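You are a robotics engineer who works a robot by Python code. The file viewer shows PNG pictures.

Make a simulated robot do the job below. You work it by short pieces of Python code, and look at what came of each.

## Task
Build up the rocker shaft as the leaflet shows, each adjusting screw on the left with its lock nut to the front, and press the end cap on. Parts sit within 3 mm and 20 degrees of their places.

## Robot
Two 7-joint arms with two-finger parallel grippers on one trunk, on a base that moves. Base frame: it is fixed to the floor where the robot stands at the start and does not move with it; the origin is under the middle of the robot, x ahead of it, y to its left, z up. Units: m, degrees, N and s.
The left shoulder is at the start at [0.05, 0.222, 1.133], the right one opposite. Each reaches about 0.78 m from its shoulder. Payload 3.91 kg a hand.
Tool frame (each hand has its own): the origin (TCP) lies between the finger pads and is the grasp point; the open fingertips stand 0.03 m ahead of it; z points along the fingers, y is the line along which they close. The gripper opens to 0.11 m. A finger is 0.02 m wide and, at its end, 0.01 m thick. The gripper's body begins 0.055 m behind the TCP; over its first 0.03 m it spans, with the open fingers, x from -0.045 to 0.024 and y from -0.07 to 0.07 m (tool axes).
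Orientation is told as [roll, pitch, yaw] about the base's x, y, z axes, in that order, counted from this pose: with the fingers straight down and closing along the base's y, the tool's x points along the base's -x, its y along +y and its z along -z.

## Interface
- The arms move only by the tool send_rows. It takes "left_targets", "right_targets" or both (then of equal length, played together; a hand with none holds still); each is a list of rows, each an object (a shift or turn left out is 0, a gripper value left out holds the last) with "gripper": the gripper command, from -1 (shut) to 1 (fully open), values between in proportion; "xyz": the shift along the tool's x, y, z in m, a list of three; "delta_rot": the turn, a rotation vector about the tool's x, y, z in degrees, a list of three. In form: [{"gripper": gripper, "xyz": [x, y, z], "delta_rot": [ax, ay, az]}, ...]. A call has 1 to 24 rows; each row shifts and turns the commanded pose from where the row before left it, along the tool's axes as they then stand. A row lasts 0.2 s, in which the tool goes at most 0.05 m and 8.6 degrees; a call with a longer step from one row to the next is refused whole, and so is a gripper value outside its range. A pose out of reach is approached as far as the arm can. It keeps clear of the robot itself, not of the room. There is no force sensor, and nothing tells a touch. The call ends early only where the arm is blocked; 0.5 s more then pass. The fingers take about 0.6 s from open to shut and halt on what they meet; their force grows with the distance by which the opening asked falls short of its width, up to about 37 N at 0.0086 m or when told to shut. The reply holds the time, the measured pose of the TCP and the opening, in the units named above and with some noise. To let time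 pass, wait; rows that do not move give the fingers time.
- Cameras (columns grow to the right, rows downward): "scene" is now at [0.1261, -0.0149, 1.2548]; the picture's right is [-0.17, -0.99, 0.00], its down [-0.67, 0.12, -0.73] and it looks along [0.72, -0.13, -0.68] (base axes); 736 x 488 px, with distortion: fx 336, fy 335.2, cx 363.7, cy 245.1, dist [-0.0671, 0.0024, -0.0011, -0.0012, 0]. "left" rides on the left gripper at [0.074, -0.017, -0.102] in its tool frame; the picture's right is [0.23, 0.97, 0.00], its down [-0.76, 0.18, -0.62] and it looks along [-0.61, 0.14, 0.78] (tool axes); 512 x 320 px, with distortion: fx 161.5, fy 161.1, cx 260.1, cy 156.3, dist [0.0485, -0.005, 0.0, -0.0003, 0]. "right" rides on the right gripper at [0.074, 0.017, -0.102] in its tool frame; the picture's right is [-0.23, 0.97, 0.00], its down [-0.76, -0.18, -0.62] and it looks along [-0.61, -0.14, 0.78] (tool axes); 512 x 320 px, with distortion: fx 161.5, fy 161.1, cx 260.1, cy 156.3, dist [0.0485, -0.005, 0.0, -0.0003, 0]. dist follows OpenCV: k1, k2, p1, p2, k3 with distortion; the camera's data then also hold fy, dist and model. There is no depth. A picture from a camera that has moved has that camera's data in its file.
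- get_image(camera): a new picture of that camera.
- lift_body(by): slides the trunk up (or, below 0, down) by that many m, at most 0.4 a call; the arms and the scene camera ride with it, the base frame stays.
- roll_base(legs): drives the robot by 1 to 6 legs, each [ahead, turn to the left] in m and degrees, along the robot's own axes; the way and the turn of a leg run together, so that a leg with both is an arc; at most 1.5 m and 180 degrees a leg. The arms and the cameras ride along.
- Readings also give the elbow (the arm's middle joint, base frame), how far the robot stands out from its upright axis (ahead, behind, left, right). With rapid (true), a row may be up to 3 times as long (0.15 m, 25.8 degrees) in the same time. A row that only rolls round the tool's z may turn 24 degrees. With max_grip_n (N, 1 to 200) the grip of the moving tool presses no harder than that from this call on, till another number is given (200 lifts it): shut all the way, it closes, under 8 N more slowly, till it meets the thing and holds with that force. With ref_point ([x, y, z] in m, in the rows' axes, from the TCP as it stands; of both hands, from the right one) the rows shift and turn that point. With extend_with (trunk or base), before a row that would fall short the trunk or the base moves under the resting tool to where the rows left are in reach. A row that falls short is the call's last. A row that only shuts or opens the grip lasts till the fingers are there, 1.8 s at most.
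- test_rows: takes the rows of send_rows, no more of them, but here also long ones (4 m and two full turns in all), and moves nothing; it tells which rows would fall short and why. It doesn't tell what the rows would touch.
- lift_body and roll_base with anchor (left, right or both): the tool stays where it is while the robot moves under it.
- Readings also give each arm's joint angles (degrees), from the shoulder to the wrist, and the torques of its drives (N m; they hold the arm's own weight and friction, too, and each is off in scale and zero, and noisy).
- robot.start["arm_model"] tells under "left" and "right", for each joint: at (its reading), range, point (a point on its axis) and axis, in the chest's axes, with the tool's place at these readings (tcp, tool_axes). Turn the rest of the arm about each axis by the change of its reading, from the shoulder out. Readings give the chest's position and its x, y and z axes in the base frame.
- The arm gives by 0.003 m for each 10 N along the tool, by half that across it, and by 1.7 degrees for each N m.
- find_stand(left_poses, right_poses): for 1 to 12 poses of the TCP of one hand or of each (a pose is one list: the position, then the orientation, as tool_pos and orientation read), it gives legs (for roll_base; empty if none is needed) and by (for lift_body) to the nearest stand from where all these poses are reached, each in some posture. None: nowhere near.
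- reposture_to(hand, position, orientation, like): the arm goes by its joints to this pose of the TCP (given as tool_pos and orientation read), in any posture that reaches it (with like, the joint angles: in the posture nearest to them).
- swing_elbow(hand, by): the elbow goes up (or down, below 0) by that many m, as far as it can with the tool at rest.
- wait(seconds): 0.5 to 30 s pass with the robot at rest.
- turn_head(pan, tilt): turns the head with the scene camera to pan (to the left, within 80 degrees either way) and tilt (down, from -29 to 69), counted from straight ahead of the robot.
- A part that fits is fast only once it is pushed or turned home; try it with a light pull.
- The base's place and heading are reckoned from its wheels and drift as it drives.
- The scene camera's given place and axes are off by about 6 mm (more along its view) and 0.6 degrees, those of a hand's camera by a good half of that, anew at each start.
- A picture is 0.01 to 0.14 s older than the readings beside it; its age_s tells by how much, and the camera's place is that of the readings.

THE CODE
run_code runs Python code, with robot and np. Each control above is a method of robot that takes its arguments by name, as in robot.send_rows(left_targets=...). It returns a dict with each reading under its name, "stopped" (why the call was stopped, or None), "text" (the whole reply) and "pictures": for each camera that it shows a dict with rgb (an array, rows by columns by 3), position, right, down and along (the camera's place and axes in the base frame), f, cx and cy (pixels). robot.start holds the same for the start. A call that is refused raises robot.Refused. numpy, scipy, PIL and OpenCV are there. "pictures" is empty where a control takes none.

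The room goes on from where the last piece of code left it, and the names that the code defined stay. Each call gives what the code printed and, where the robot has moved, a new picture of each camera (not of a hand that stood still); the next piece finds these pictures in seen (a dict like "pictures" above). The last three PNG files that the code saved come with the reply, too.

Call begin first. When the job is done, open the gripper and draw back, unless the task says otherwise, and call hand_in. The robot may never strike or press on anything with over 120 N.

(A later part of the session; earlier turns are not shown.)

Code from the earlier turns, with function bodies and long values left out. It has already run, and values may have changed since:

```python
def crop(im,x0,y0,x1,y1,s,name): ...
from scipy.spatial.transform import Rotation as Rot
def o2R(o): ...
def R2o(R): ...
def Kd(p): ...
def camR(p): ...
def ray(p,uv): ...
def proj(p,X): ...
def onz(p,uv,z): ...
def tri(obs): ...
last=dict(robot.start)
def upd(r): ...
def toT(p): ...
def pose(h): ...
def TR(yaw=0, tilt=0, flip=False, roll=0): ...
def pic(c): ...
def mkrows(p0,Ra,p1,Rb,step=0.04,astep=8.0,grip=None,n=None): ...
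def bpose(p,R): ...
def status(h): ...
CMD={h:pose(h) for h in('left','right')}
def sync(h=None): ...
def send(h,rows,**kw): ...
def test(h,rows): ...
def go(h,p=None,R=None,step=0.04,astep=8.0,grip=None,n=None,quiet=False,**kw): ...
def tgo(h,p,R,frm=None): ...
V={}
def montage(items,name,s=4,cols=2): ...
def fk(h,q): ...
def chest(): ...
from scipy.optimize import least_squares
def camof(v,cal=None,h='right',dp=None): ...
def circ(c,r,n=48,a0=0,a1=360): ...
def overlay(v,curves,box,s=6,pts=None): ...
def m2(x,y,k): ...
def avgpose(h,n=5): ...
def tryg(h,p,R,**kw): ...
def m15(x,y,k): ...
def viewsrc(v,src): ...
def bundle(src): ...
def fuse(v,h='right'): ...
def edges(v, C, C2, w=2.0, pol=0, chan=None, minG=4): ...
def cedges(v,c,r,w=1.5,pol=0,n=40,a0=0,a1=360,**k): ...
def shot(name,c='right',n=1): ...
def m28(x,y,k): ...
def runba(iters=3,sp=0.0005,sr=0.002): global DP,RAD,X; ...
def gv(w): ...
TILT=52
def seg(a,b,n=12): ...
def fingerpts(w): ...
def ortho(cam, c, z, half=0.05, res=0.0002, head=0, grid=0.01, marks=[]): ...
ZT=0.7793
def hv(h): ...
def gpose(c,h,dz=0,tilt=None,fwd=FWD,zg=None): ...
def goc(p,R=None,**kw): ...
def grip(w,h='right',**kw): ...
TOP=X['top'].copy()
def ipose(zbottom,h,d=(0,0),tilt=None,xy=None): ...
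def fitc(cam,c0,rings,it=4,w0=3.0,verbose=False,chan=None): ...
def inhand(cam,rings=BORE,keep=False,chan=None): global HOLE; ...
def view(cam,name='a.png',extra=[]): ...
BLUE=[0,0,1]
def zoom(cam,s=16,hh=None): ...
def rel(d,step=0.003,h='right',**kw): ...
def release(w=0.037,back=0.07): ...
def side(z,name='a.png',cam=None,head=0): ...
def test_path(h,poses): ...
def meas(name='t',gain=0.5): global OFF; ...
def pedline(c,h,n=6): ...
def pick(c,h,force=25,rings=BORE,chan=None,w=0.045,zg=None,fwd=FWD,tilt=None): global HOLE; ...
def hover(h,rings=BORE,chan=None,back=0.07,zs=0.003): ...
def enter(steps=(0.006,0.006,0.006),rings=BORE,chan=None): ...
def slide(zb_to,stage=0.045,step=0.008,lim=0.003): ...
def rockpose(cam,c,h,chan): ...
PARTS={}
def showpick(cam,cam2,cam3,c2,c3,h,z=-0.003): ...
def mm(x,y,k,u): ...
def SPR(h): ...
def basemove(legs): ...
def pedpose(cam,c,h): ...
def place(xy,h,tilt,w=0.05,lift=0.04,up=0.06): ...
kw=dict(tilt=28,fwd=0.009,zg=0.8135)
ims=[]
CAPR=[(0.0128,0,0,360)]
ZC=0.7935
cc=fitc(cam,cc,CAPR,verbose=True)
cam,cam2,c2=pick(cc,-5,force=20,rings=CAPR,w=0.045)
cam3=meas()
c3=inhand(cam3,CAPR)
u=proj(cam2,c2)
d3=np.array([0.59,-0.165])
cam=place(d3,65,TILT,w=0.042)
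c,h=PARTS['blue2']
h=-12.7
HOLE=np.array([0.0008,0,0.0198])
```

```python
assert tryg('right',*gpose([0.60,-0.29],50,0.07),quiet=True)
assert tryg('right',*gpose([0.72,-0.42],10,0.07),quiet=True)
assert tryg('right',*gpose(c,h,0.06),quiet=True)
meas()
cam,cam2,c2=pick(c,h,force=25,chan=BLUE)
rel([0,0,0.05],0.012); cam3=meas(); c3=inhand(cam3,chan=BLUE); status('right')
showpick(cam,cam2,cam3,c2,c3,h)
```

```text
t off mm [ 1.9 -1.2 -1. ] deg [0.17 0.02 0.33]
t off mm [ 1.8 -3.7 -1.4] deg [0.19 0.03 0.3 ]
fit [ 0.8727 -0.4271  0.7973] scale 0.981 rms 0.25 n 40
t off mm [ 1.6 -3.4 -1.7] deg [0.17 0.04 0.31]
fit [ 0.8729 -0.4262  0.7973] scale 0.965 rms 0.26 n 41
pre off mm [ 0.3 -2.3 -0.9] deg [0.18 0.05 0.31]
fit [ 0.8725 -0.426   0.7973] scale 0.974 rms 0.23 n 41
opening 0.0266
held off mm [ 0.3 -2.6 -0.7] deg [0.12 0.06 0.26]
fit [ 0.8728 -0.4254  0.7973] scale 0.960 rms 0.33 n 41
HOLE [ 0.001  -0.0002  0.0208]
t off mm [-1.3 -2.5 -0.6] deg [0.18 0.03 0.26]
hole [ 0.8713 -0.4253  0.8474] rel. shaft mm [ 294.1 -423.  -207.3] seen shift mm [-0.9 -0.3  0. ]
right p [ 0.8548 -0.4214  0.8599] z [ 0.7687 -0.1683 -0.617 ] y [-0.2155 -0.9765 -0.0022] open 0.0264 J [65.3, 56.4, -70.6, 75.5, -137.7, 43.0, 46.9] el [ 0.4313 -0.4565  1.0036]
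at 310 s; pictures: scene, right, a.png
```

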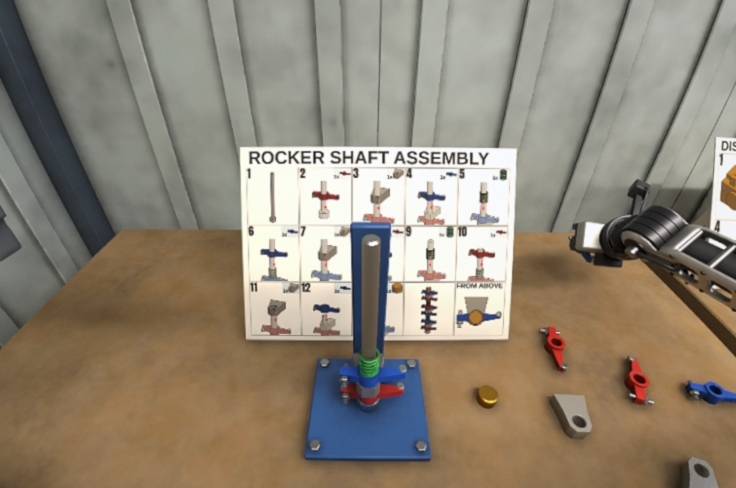

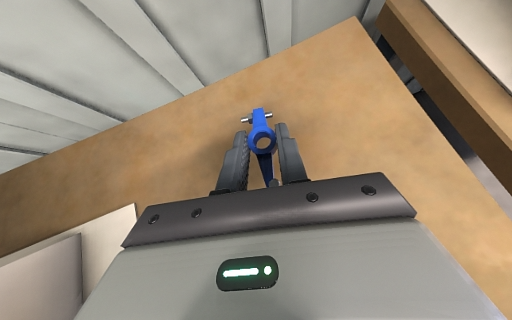

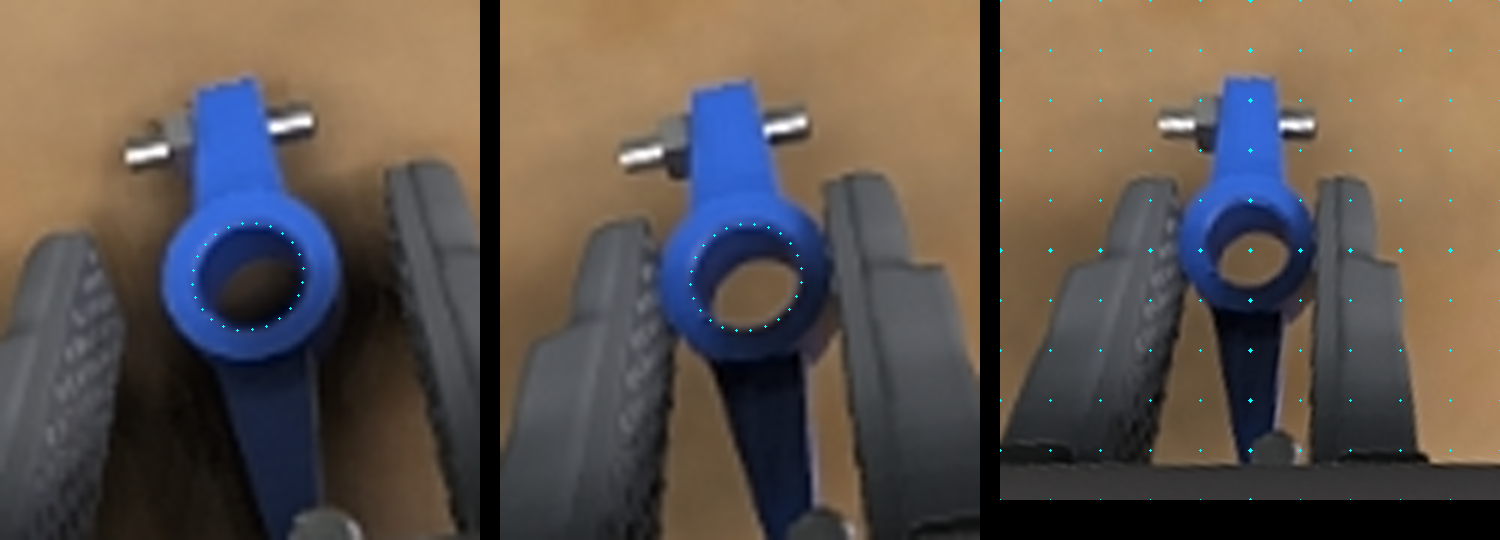

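```python
HOLE[1]=0.0; HOLE[2]=0.0205
r=upd(robot.lift_body(by=0.06)); basemove([[-0.20,0]]); OFF=np.zeros(3); status('right')
assert tryg('right',[0.58,-0.33,1.02],TR(40,TILT,True),quiet=True)
ts=[]
for hh,bk in((60,0.07),(90,0.075),(90,0.06)):
    pp,RR=ipose(TOP[2]+0.015,hh,-bk*hv(hh)[:2])
    if not ts: assert tryg('right',[0.55,-0.2,1.10],RR,quiet=True)
    assert tryg('right',pp-OFF,RR,quiet=True); cam=meas('top%d'%len(ts))
    t=fitc(cam,TOP,[(0.006,0,0,360)],w0=3,verbose=True); ts.append((cam,t)); print(np.round((t-TOP)*1000,1))
ims=[]
for k,t in ts:
    u=proj(k,t); ims.append(overlay(k,[circ(t,0.006,16)],(u[0]-20,u[1]-20,u[0]+30,u[1]+30),10))
montage(ims,'a.png',1,3); status('right')
```

```text
base [ 0.2031  0.0641 16.9   ] -> [ 0.0148  0.0033 17.2   ] in bench frame [ 0.0151 -0.0011] None
right p [ 0.66   -0.4219  0.9194] z [ 0.7683 -0.1653 -0.6184] y [-0.2121 -0.9773 -0.0022] open 0.0264 J [65.6, 56.2, -71.5, 75.2, -137.9, 42.5, 47.5] el [ 0.2379 -0.4612  1.07  ]
top0 off mm [ 0.6  0.5 -4.2] deg [0.02 0.01 0.12]
fit [ 0.5797 -0.001   1.0547] scale 1.013 rms 0.31 n 38
[2.4 1.3 0. ]
top1 off mm [ 0.6  0.4 -0.5] deg [ 0.   -0.05 -0.11]
fit [ 0.5808 -0.001   1.0547] scale 1.011 rms 0.36 n 39
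[3.5 1.3 0. ]
top2 off mm [-0.3 -0.9  0.7] deg [-0.01 -0.04 -0.13]
fit [ 0.5796 -0.0021  1.0547] scale 0.976 rms 0.29 n 34
[2.3 0.2 0. ]
right p [ 0.5769 -0.0797  1.1018] z [ 0.0035  0.788  -0.6157] y [ 1.     -0.0028  0.0021] open 0.0264 J [85.0, 29.9, -63.0, 64.5, -62.1, 79.9, -54.7] el [ 0.3331 -0.3522  1.122 ]
at 323 s; pictures: scene, right, left, a.png
```

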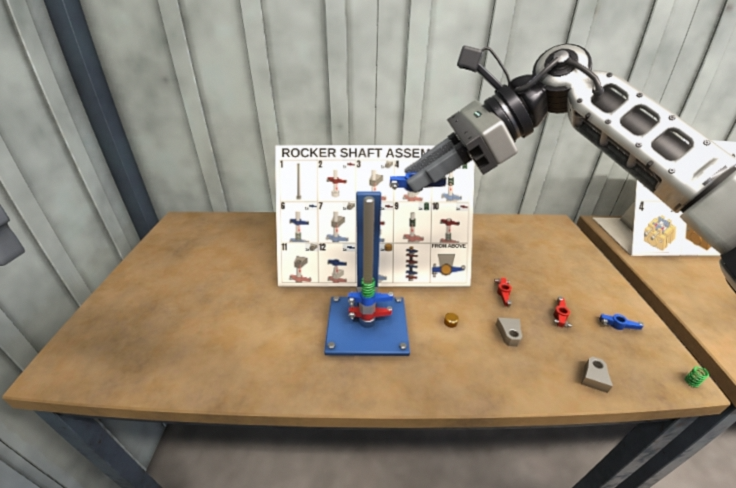

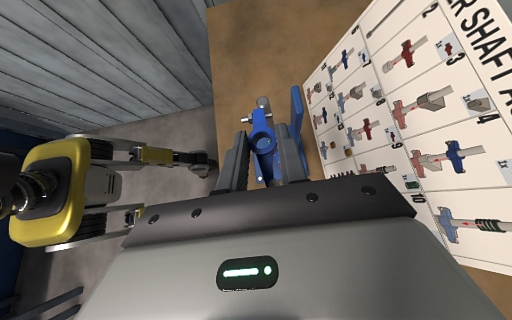

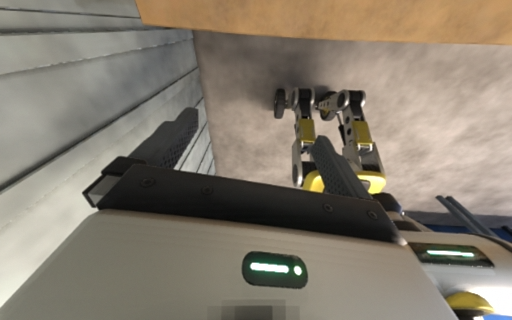

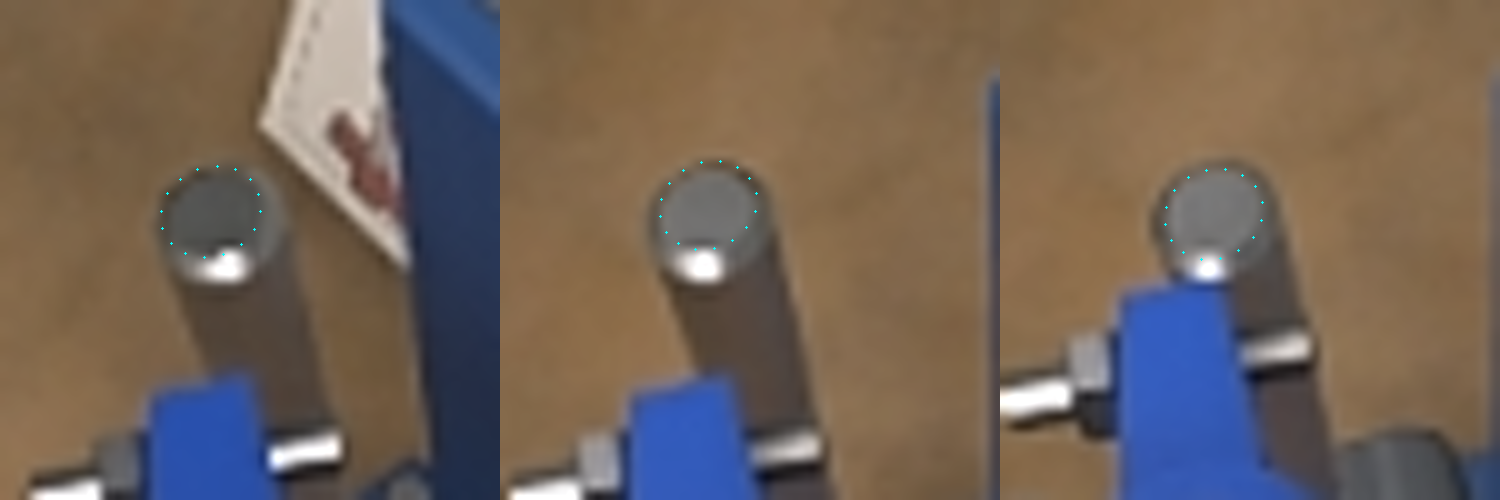

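```python
TOP=np.array([0.5799,-0.0017,1.0547]); OFF=np.array([0.0003,0,-0.0005])
goc(*ipose(TOP[2]+0.010,90),step=0.02); cam=meas(gain=0.3); inhand(cam,chan=BLUE)
goc(*ipose(TOP[2]+0.003,90),step=0.005); cam=meas(gain=0.3); inhand(cam,chan=BLUE)
montage(zoom(cam),'a.png',1)
```

```text
t off mm [ 0.3  0.  -0.7] deg [ 0.02 -0.13 -0.06]
hole [ 0.58   -0.0017  1.0825] rel. shaft mm [ 0.1  0.  27.8] seen shift mm [-0.9 -0.1  0. ]
t off mm [ 1.  -0.6 -1.4] deg [-0.06 -0.07 -0.05]
hole [ 0.5806 -0.0023  1.0748] rel. shaft mm [ 0.7 -0.6 20.1] seen shift mm [-0.6 -0.1  0. ]
at 326 s; pictures: scene, right, a.png
```

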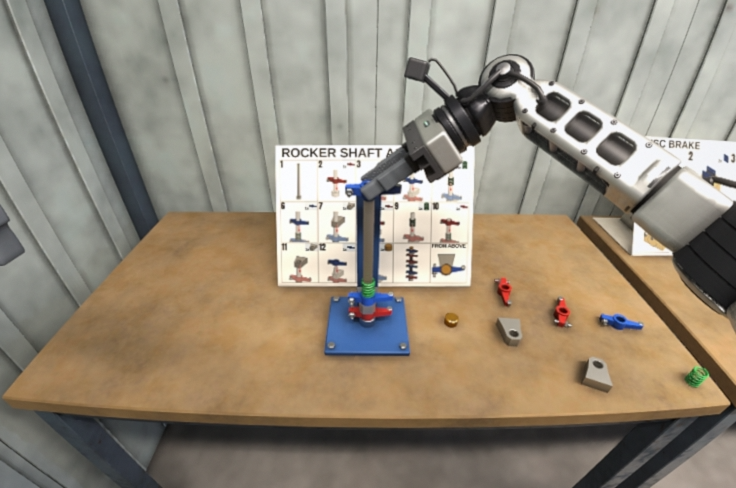

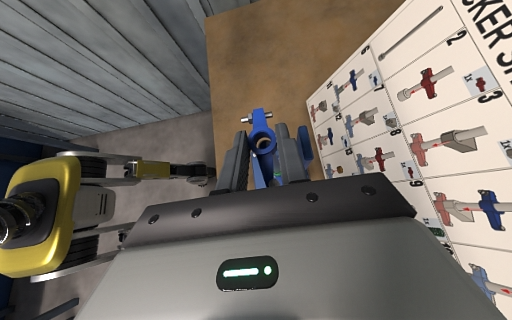

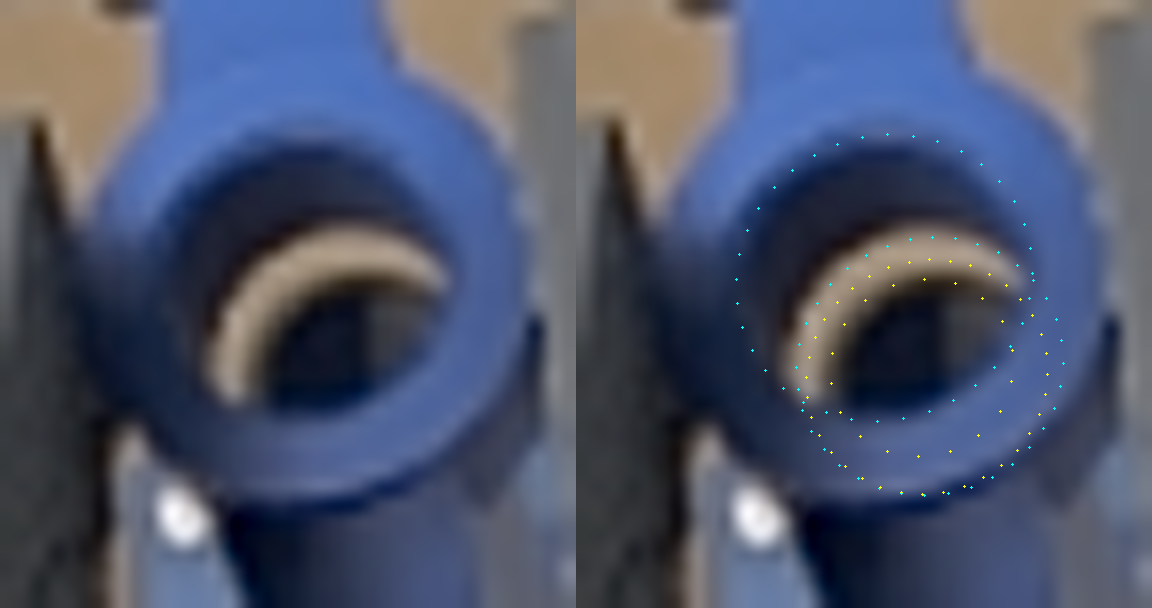

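```python
rel([0.0002,0,0]); cam=enter((0.006,0.006,0.008),chan=BLUE)
```

```text
t off mm [ 0.6 -1.  -1. ] deg [-0.01 -0.09 -0.08]
hole [ 0.5804 -0.0027  1.0693] rel. shaft mm [ 0.5 -1.  14.6] seen shift mm [-0.2 -0.5  0. ]
   tq [16.16, -0.09, 5.44, 1.52, 0.5, -0.46, 0.05] 0.0264
t off mm [ 0.5 -0.4 -1.6] deg [-0.02 -0.07 -0.06]
hole [ 0.5803 -0.0021  1.0626] rel. shaft mm [ 0.4 -0.4  7.9] seen shift mm [-0.8 -0.5  0. ]
   tq [16.9, -0.01, 5.75, 1.6, 0.56, -0.57, 0.02] 0.0264
t off mm [ 1.7  0.3 -1.2] deg [ 0.04 -0.15 -0.1 ]
hole [ 0.5816 -0.0014  1.0551] rel. shaft mm [1.7 0.3 0.4] seen shift mm [-0.8 -0.4  0. ]
   tq [15.84, 1.34, 5.41, 1.27, 0.35, -0.2, 0.04] 0.0264
at 331 s; pictures: scene, right, a.png
```

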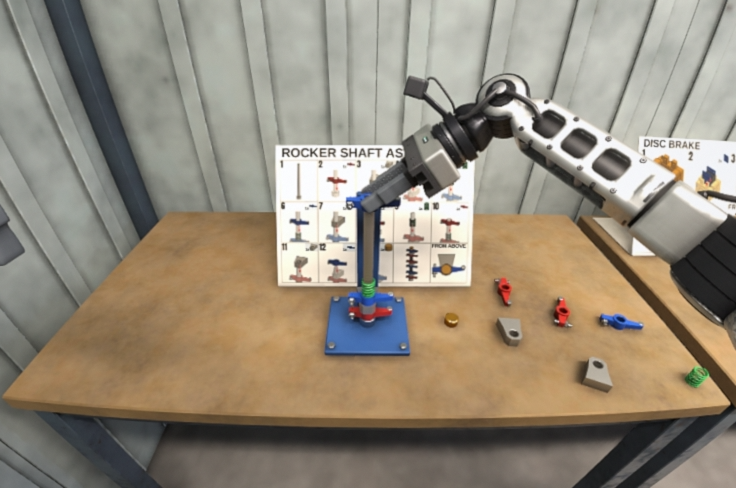

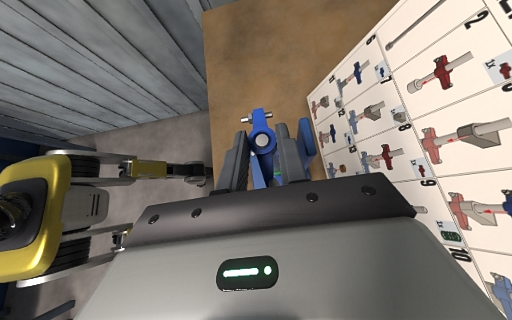

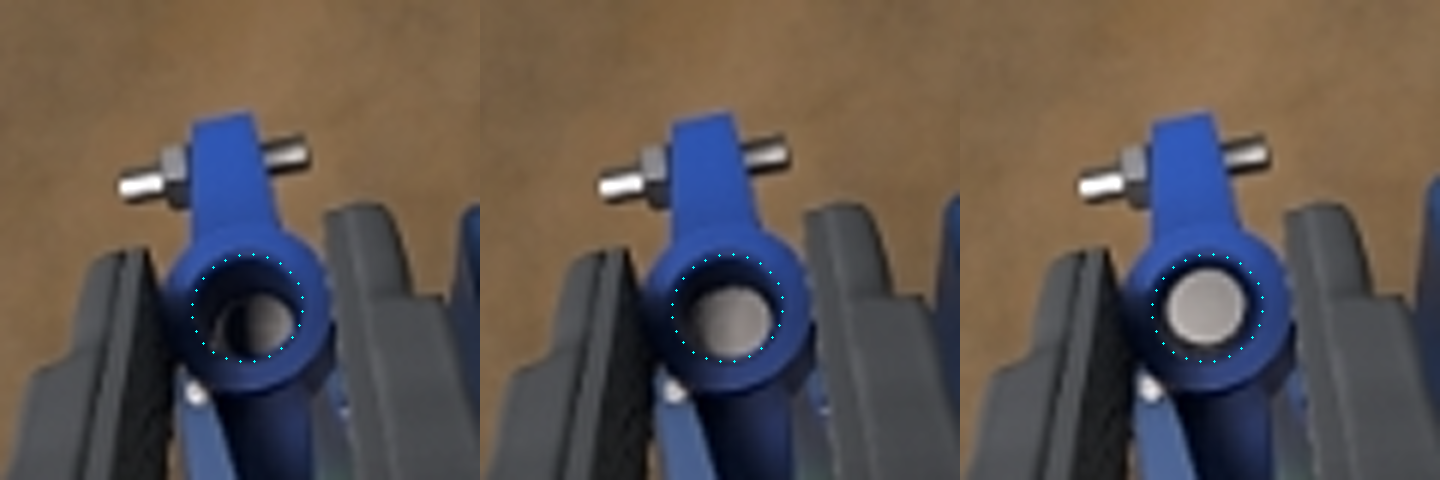

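```python
rel([0,0.0003,0])
ok=slide(0.917) and slide(0.8975-OFF[2],step=0.004)
if ok:
    release(0.037); cam=meas('put5',0.3); side(0.9125,cam=cam)
status('right')
```

```text
t off mm [1.3 0.3 0.1] deg [-0.03 -0.12 -0.17]
   zb 0.9933 tq [16.49, 0.02, 5.81, 1.82, 0.57, -0.5, 0.05] open 0.0264
t off mm [0.6 0.1 1.5] deg [-0.03 -0.12 -0.11]
   zb 0.9483 tq [16.07, -0.08, 5.77, 2.2, 0.65, -0.45, 0.03] open 0.0264
t off mm [ 2.   0.7 -0.4] deg [ 0.02 -0.1  -0.08]
   zb 0.9170 tq [15.88, 1.22, 5.55, 1.96, 0.43, -0.3, 0.04] open 0.0264
t off mm [ 1.1 -0.6  1.8] deg [ 0.26 -0.05  0.02]
   zb 0.8979 tq [15.7, 2.54, 5.24, 1.04, 0.02, -0.43, 0.03] open 0.0264
opening 0.0372
put5 off mm [ 1.3 -1.5  0.5] deg [ 0.15 -0.06  0.09]
right p [ 0.5816 -0.0734  0.971 ] z [-0.001   0.7902 -0.6129] y [1.     0.0021 0.0011] open 0.0372 J [71.3, 29.5, -64.5, 64.1, -65.5, 71.3, -65.3] el [ 0.3242 -0.3529  1.0619]
at 343 s; pictures: scene, right, b.png, a.png
```

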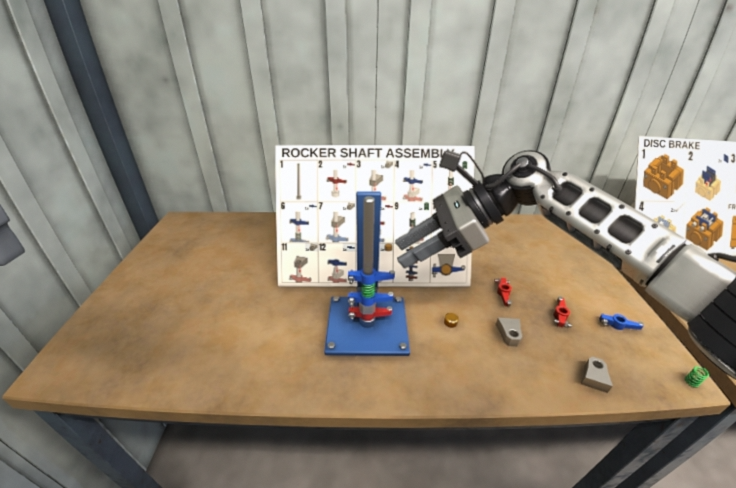

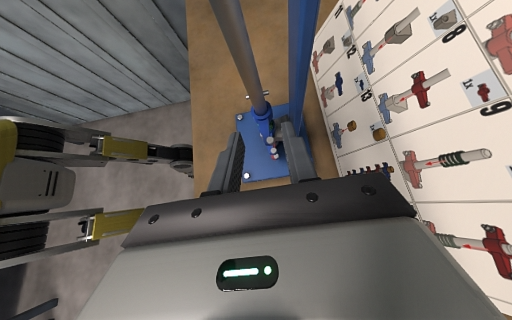

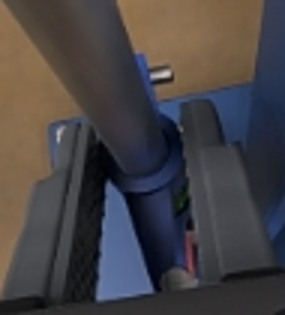

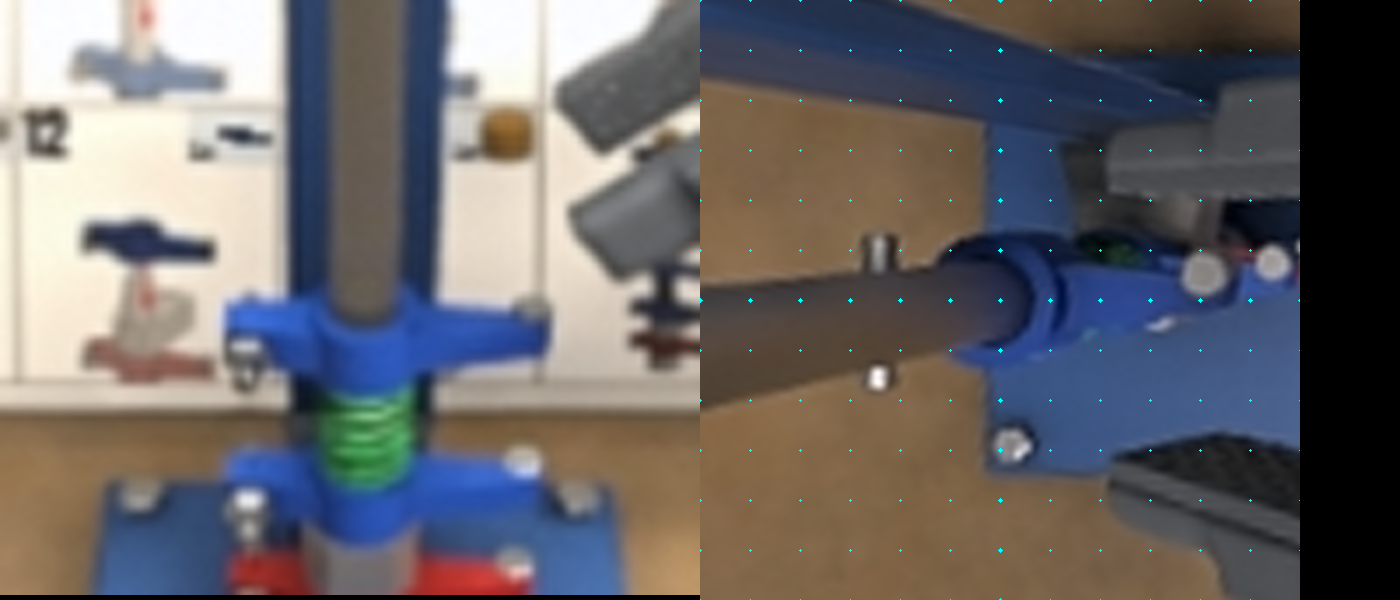

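```python
c,h=PARTS['ped3']; c=c+[0.002,0,0]; HH=0.020
assert tryg('right',[0.55,-0.2,0.97],TR(70,40,True),quiet=True)
assert tryg('right',*gpose(c,h,0.07,tilt=40),quiet=True,grip=gv(0.05))
cam=meas(); c,h=pedpose(cam,c,h)
cam,cam2,c2=pick(c,h,force=37,zg=0.8078,w=0.046)
rel([0,0,0.03],0.01); cam3=meas(); c3=inhand(cam3); status('right')
def showped():
    u=proj(cam2,c2)
    montage([overlay(k,[circ(cc,0.0086,24),pedline(cc,h)],(u[0]-40,u[1]-50,u[0]+40,u[1]+30),7) for k,cc in((cam,c2),(cam2,c2),(cam3,c3))],'a.png',1,3)
showped()
```

```text
t off mm [ 2.4 -0.2  3.1] deg [-0.1   0.11  0.01]
fit [ 0.5472 -0.2689  0.7993] scale 0.979 rms 0.26 n 39
pedestal [ 0.5472 -0.2689  0.7993] heading -4.8 rms 0.35
NO right hand would fall short: row 2 (row 2: joint 5 at its end (1 is at the shoulder); short by 0.008 m and 3.0 degrees; another posture of the arm reaches the last pose; with extend_with the robot looks for a place from which the rows are in reach)
Traceback (most recent call last):
  File "code60", line 6, in <module>
    cam,cam2,c2=pick(c,h,force=37,zg=0.8078,w=0.046)
                ~~~~^^^^^^^^^^^^^^^^^^^^^^^^^^^^^^^^
  File "code28", line 12, in pick
    assert tryg('right',p+[0,0,0.035]-OFF,R,quiet=True,grip=gv(w))
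           ~~~~^^^^^^^^^^^^^^^^^^^^^^^^^^^^^^^^^^^^^^^^^^^^^^^^^^^
AssertionError
at 348 s; pictures: scene, right
```

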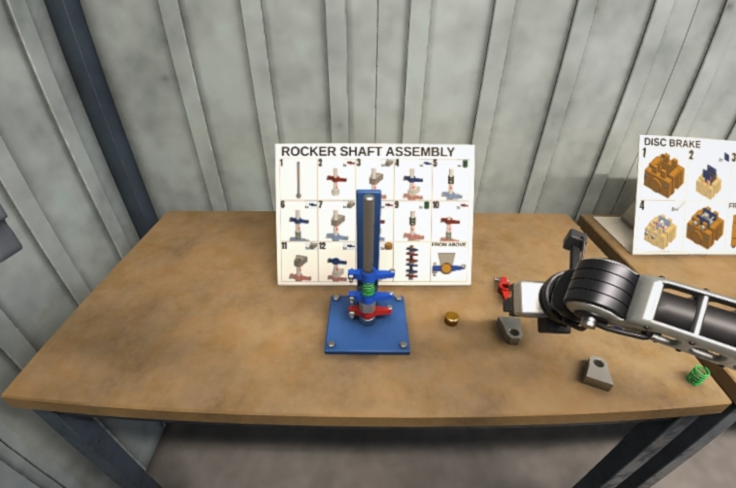

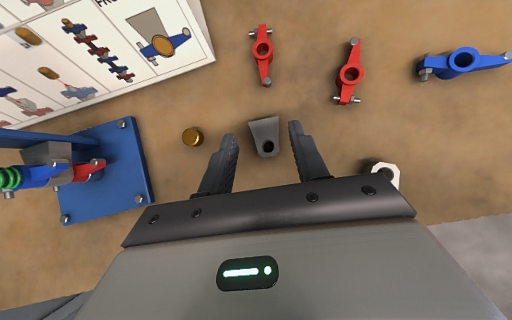

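```python
status('right')
r=upd(robot.swing_elbow(hand='right',by=0.09)); status('right')
print(test_path('right',[gpose(c,h,0.035),gpose(c,h),gpose(c,h,0.28),([0.49,0,1.1],TR(0,TILT,True)),([0.56,0,1.1],TR(0,TILT,True)),([0.56,0,0.94],TR(0,TILT,True))]))
```

```text
right p [ 0.5338 -0.2682  0.8826] z [ 0.6387 -0.0594 -0.7672] y [-0.0894 -0.996   0.0027] open 0.0505 J [61.8, 59.5, -76.9, 111.1, -143.5, 64.7, 66.3] el [ 0.2202 -0.47    1.0598]
right p [ 0.5337 -0.2684  0.8828] z [ 0.6401 -0.0584 -0.766 ] y [-0.0877 -0.9961  0.0027] open 0.0505 J [96.7, 56.5, -120.6, 111.0, -140.4, 52.6, 84.2] el [ 0.2479 -0.4608  1.1491]
right hand would fall short: row 1, 2, 3 (row 1: joint 5 at its end (1 is at the shoulder); short by 0.007 m and 2.0 degrees; another posture of the arm reaches the last pose; with extend_with the robot looks for a place from which the rows are in reach)
at 350 s; pictures: scene
```

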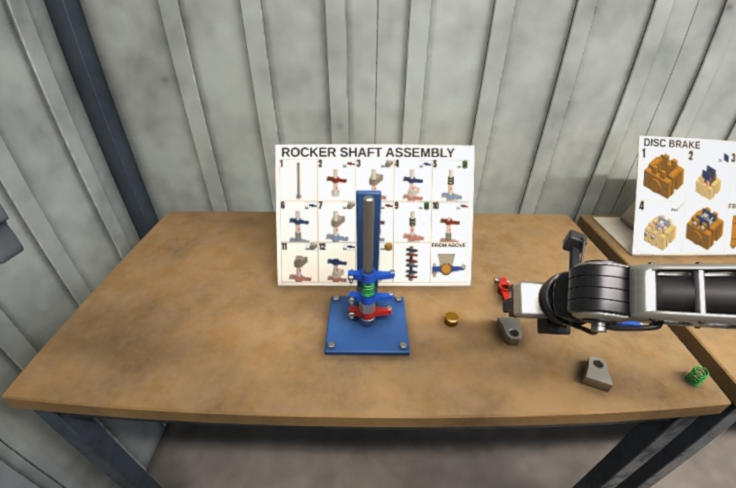

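```python
cmd0=CMD['right']
r=upd(robot.lift_body(by=-0.05,anchor='right')); upd(robot.wait(seconds=0.5)); status('right'); print(last['chest position'],last['robot x, y, heading']); sync('left')
cam=meas(gain=0.5)
print(test_path('right',[gpose(c,h,0.035),gpose(c,h),gpose(c,h,0.28),([0.49,0,1.1],TR(0,TILT,True)),([0.56,0,1.1],TR(0,TILT,True)),([0.56,0,0.94],TR(0,TILT,True))]))
```

```text
right p [ 0.5341 -0.2685  0.8822] z [ 0.6375 -0.0582 -0.7683] y [-0.0876 -0.9961  0.0027] open 0.0505 J [104.7, 58.3, -120.1, 113.9, -131.8, 55.8, 78.6] el [ 0.2337 -0.4651  1.1211]
[0.0157, 0.0039, 1.0883] [0.0148, 0.0033, 17.2]
t off mm [ 2.5 -0.5  2.6] deg [-0.09  0.16  0.06]
right hand would fall short: row 2 (row 2: joint 5 at its end (1 is at the shoulder); short by 0.012 m and 0.0 degrees; another posture of the arm reaches the last pose; with extend_with the robot looks for a place from which the rows are in reach)
at 353 s; pictures: scene, left
```

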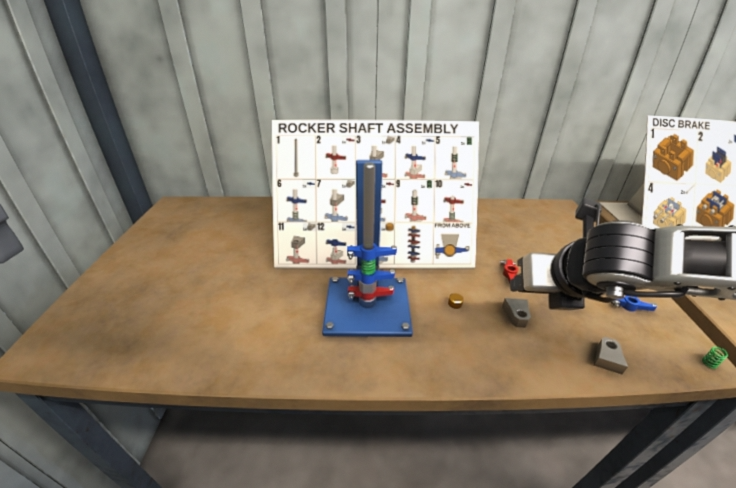

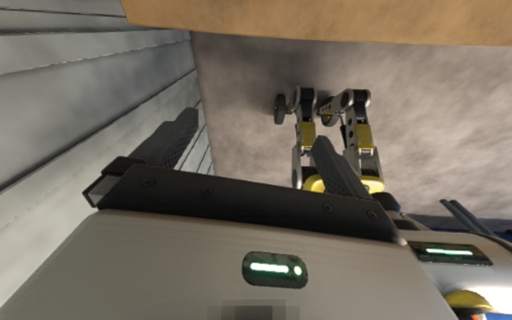

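```python
def ik(p,R,q0,dz=0,elz=None,h='right'):
    c0,Rc=chest(); c0=c0+[0,0,dz]
    def f(q):
        pp,RR,pts=fk(h,q)
        r=[(c0+Rc@pp-p)*100,Rot.from_matrix(Rc@RR@R.T).as_rotvec()*20]
        r.append([((c0+Rc@pts[3])[2]-elz)*30] if elz is not None else (np.array(q)-q0)*0.0005)
        return np.concatenate(r)
    s=least_squares(f,np.array(q0,float)); return np.round(s.x,0),round(float(np.abs(s.fun[:6]).max()),3)
q0=last['right_joint angles']
for dz in(0,-0.05,-0.1):
    for el in(0.03,-0.02,-0.07):
        print(dz,el,ik(*gpose(c,h,zg=0.8078),q0,dz,1.088+dz+el))
```

```text
0 0.03 (array([ 103.,   49., -141.,  113., -169.,   52.,  117.]), 0.0)
0 -0.02 (array([  87.,   58., -120.,  113., -168.,   54.,  101.]), 0.0)
0 -0.07 (array([  65.,   61.,  -93.,  113., -167.,   57.,   87.]), 0.0)
-0.05 0.03 (array([ 104.,   57., -131.,  118., -160.,   54.,  102.]), 0.0)
-0.05 -0.02 (array([  85.,   62., -107.,  118., -159.,   58.,   89.]), 0.0)
-0.05 -0.07 (array([  61.,   63.,  -79.,  118., -159.,   62.,   77.]), 0.0)
-0.1 0.03 (array([ 105.,   62., -121.,  121., -150.,   58.,   89.]), 0.0)
-0.1 -0.02 (array([  82.,   65.,  -95.,  121., -150.,   63.,   79.]), 0.0)
-0.1 -0.07 (array([  59.,   64.,  -67.,  121., -151.,   68.,   69.]), 0.0)
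at 353 s; pictures: none, as the robot has not moved
```

```python
r=upd(robot.lift_body(by=-0.065,anchor='right')); upd(robot.wait(seconds=0.5)); status('right'); sync('left'); status('left')
cam=meas(gain=0.5); c,h=pedpose(cam,c,h)
cam,cam2,c2=pick(c,h,force=37,zg=0.8078,w=0.046)
rel([0,0,0.03],0.01); cam3=meas(); c3=inhand(cam3); status('right')
def showped():
    u=proj(cam2,c2)
    montage([overlay(k,[circ(cc,0.0086,24),pedline(cc,h)],(u[0]-40,u[1]-50,u[0]+40,u[1]+30),7) for k,cc in((cam,c2),(cam2,c2),(cam3,c3))],'a.png',1,3)
showped()
```

```text
right p [ 0.5338 -0.2685  0.8826] z [ 0.6376 -0.057  -0.7683] y [-0.0859 -0.9963  0.0027] open 0.0505 J [113.2, 59.7, -117.3, 115.3, -120.8, 61.0, 71.2] el [ 0.2241 -0.4724  1.0824]
left p [0.3434 0.3377 1.046 ] z [-0.0032  0.0023 -1.    ] y [-0.1651 -0.9863 -0.0017] open 0.1099 J [143.8, 70.8, -109.8, 109.9, -62.4, 113.3, 31.8] el [0.1374 0.4957 1.1124]
t off mm [ 2.2 -0.5  3. ] deg [-0.1   0.16  0.11]
fit [ 0.5471 -0.2689  0.7993] scale 0.979 rms 0.28 n 41
pedestal [ 0.5471 -0.2689  0.7993] heading -5.1 rms 0.37
t off mm [1.9 0.8 1.1] deg [-0.04 -0.03 -0.12]
fit [ 0.5474 -0.2692  0.7993] scale 0.985 rms 0.22 n 41
t off mm [3.1 0.7 1.5] deg [-0.02 -0.07 -0.08]
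fit [ 0.5473 -0.2697  0.7993] scale 0.997 rms 0.28 n 41
pre off mm [1.9 0.7 2.2] deg [ 0.02 -0.09 -0.06]
fit [ 0.5465 -0.2692  0.7993] scale 0.994 rms 0.33 n 41
opening 0.0303
held off mm [1.3 1.2 2.9] deg [-0.15 -0.17  0.02]
fit [ 0.5461 -0.2692  0.7993] scale 0.987 rms 0.30 n 41
HOLE [0.0022 0.0002 0.0187]
t off mm [ 2.7 -0.7  3.5] deg [-0.07 -0.15 -0.07]
hole [ 0.5476 -0.271   0.8299] rel. shaft mm [ -32.3 -269.3 -224.8] seen shift mm [-0.   0.1  0. ]
right p [ 0.5321 -0.2682  0.8408] z [ 0.7869 -0.072  -0.6129] y [-0.0903 -0.9959  0.0011] open 0.0303 J [100.5, 62.1, -117.7, 120.4, -151.4, 58.2, 89.1] el [ 0.222  -0.476   1.0503]
at 362 s; pictures: scene, right, left, a.png
```

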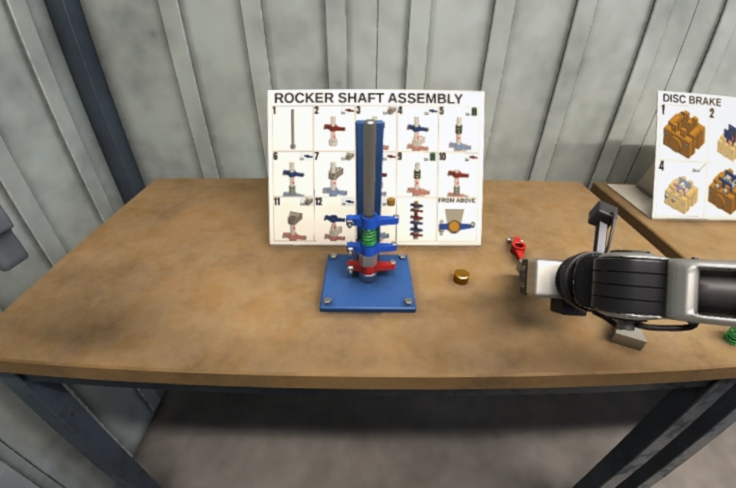

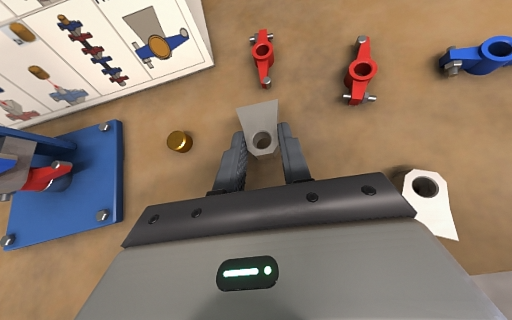

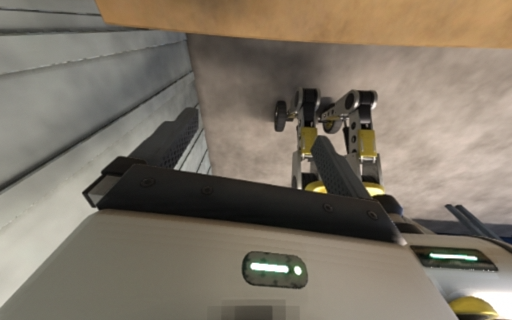

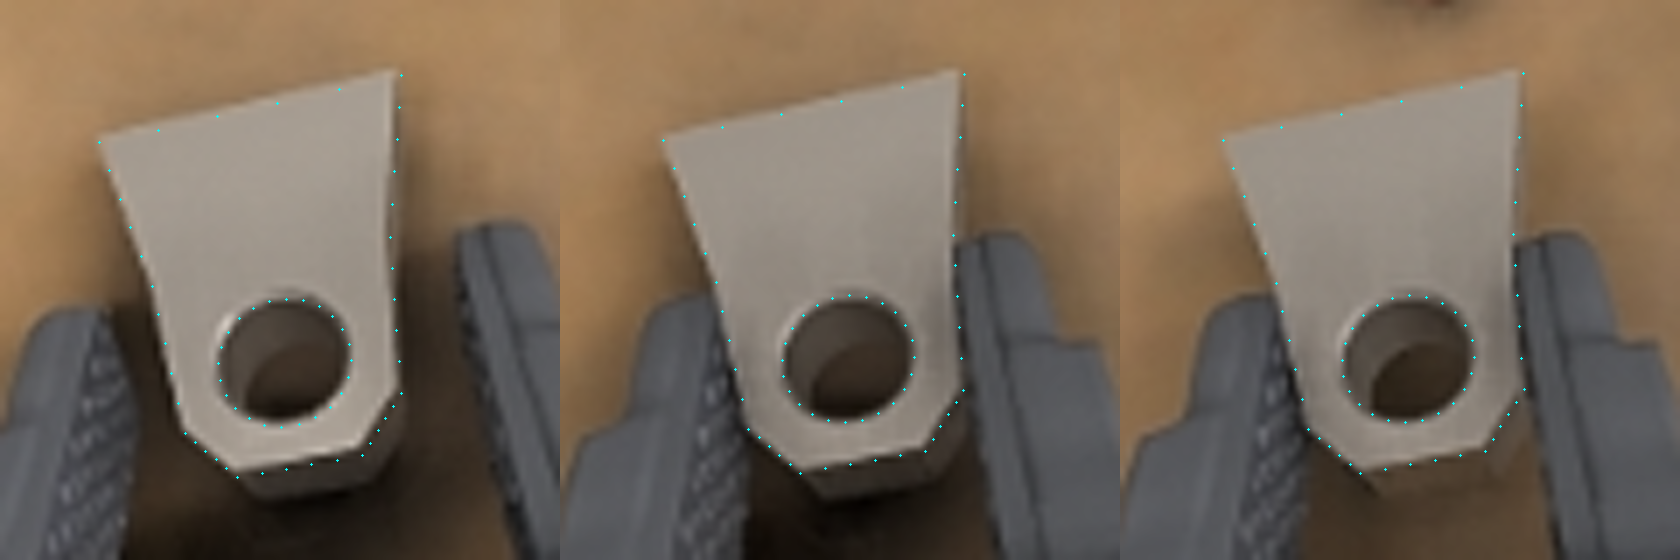

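```python
def trunk(by):
    p,R=CMD['right']; z0=last['chest position'][2]
    r=upd(robot.lift_body(by=by)); upd(robot.wait(seconds=0.5)); sync('left')
    CMD['right']=(p+[0,0,by],R); meas(gain=0.7); print('chest',last['chest position'])
trunk(0.10)
cam=hover(0)
```

```text
t off mm [ 3.6 -1.   3.6] deg [-0.02  0.01 -0.1 ]
chest [0.0152, 0.002, 1.1303]
every row is in reach
t off mm [1.8 0.4 4.2] deg [ 0.03  0.03 -0.07]
hole [ 0.5085 -0.0006  1.0874] rel. shaft mm [-71.4   1.1  32.7] seen shift mm [-0.  0.  0.]
shaft seen at [-0.7  1.   0. ] -> true offset [ 2.5 -0.5  4.2]
t off mm [3.7 1.1 3.7] deg [-0.02 -0.02 -0.12]
hole [ 0.5811 -0.0005  1.0826] rel. shaft mm [ 1.2  1.2 27.9] seen shift mm [-0.1  0.1  0. ]
t off mm [2.9 0.7 3.6] deg [-0.04 -0.   -0.1 ]
hole [ 0.5797 -0.0015  1.0776] rel. shaft mm [-0.2  0.2 22.9] seen shift mm [0.  0.1 0. ]
right p [0.5641 0.0001 1.0876] z [ 0.788  -0.0017 -0.6157] y [-0.0014 -1.      0.0011] open 0.0303 J [113.3, 14.4, -103.2, 96.7, -121.1, 75.3, 90.1] el [ 0.3404 -0.2765  1.2424]
OFF [2.9757 0.6149 3.6764] [13.72, 0.8, 5.62, -2.19, -0.85, 0.07, 0.02]
at 372 s; pictures: scene, right, left, a.png
```

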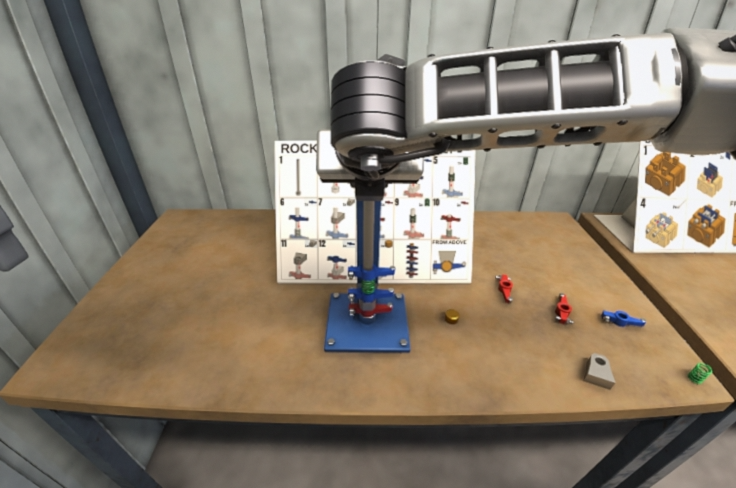

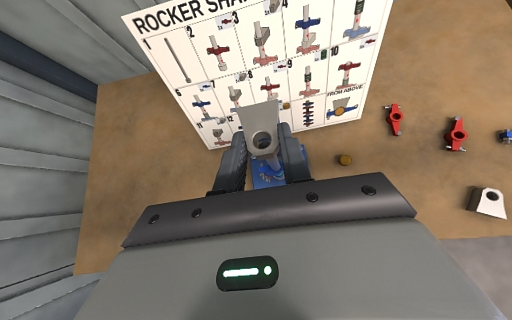

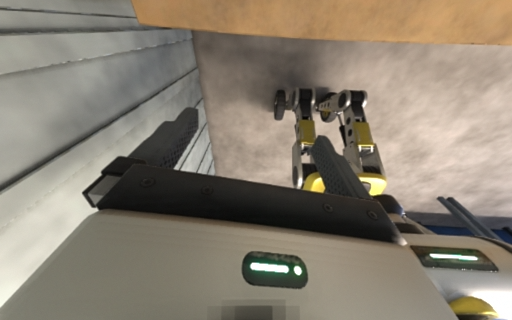

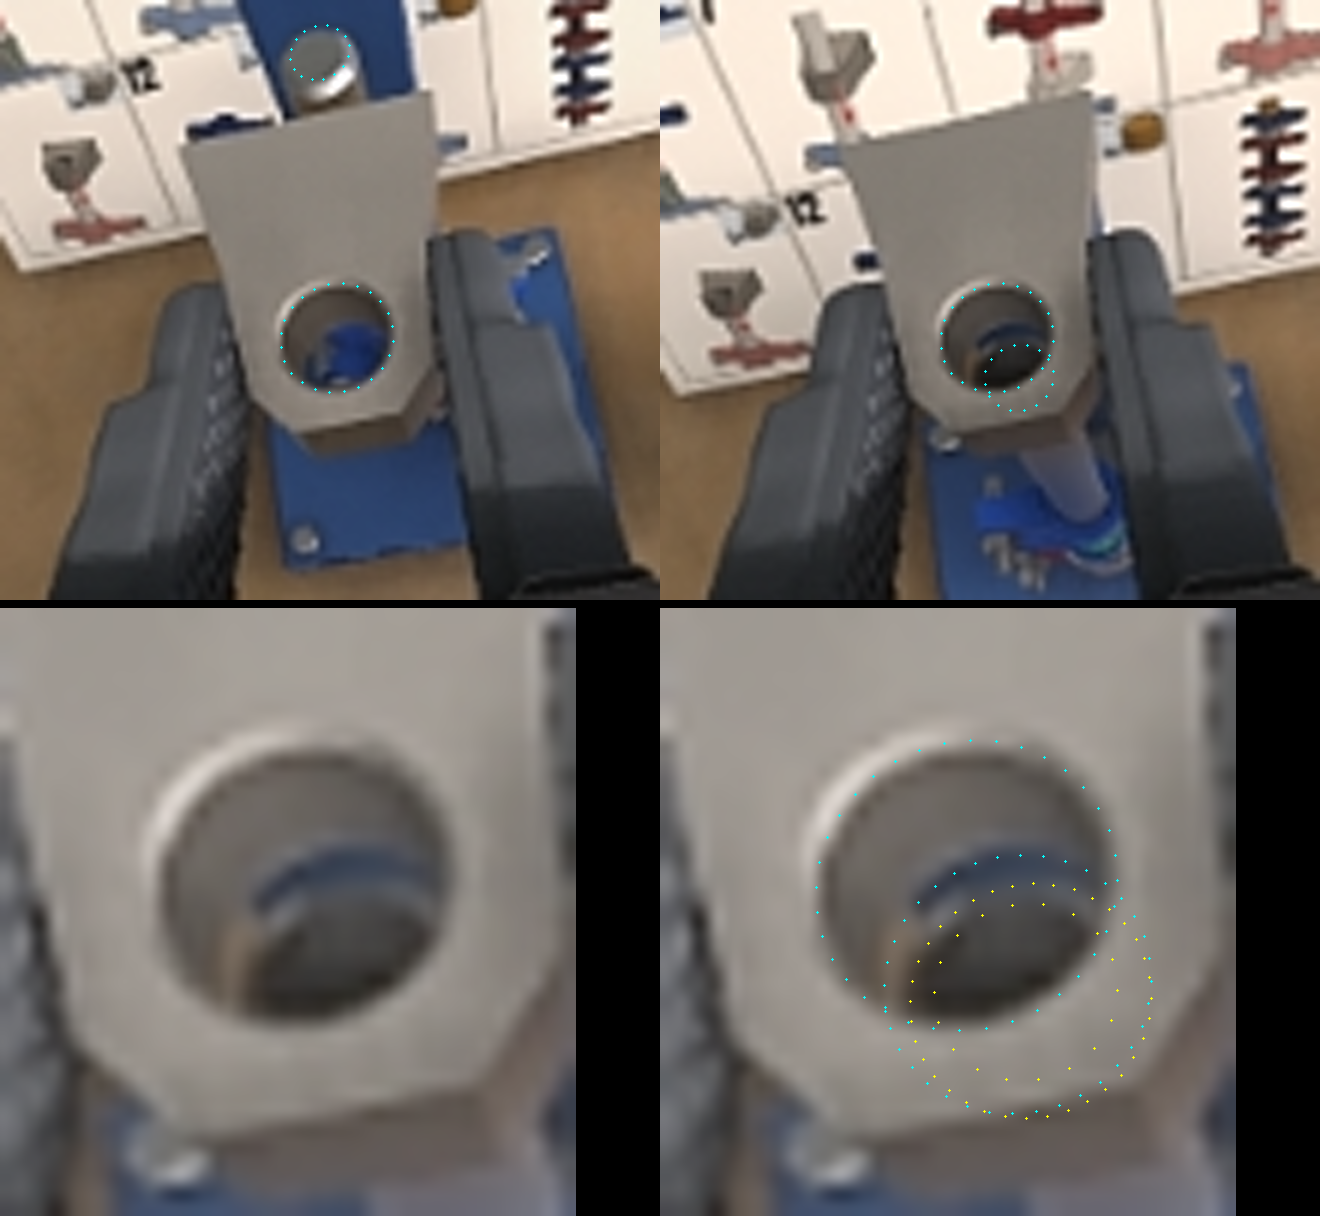

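```python
def rebase():
    global OFF
    p,R=CMD['right']; CMD['right']=(p+OFF,R); OFF=np.zeros(3)
rebase()
cam=enter((0.006,0.005,0.004,0.005))
```

```text
t off mm [0.6 0.  0.4] deg [-0.03  0.02 -0.09]
hole [ 0.5804 -0.0016  1.072 ] rel. shaft mm [ 0.5  0.1 17.3] seen shift mm [0. 0. 0.]
   tq [13.36, 0.81, 5.67, -2.07, -0.82, 0.06, 0.03] 0.0303
t off mm [ 0.2  0.3 -1.1] deg [-0.01  0.01 -0.09]
hole [ 0.58   -0.0013  1.0655] rel. shaft mm [ 0.1  0.4 10.8] seen shift mm [0. 0. 0.]
   tq [13.88, 1.07, 5.79, -2.02, -0.86, 0.12, 0.03] 0.0303
t off mm [-0.2  0.2 -1.8] deg [-0.01 -0.14 -0.09]
hole [ 0.5796 -0.0014  1.0609] rel. shaft mm [-0.3  0.3  6.2] seen shift mm [ 0. -0.  0.]
   tq [13.05, 0.48, 5.43, -1.27, -0.44, 0.19, 0.02] 0.0303
t off mm [-0.1 -0.7  0.2] deg [ 0.11 -0.2  -0.02]
hole [ 0.5797 -0.0023  1.0578] rel. shaft mm [-0.2 -0.6  3.1] seen shift mm [-0. -0.  0.]
   tq [12.55, 1.15, 5.0, -1.31, -0.33, 0.54, 0.02] 0.0303
at 378 s; pictures: scene, right, a.png
```

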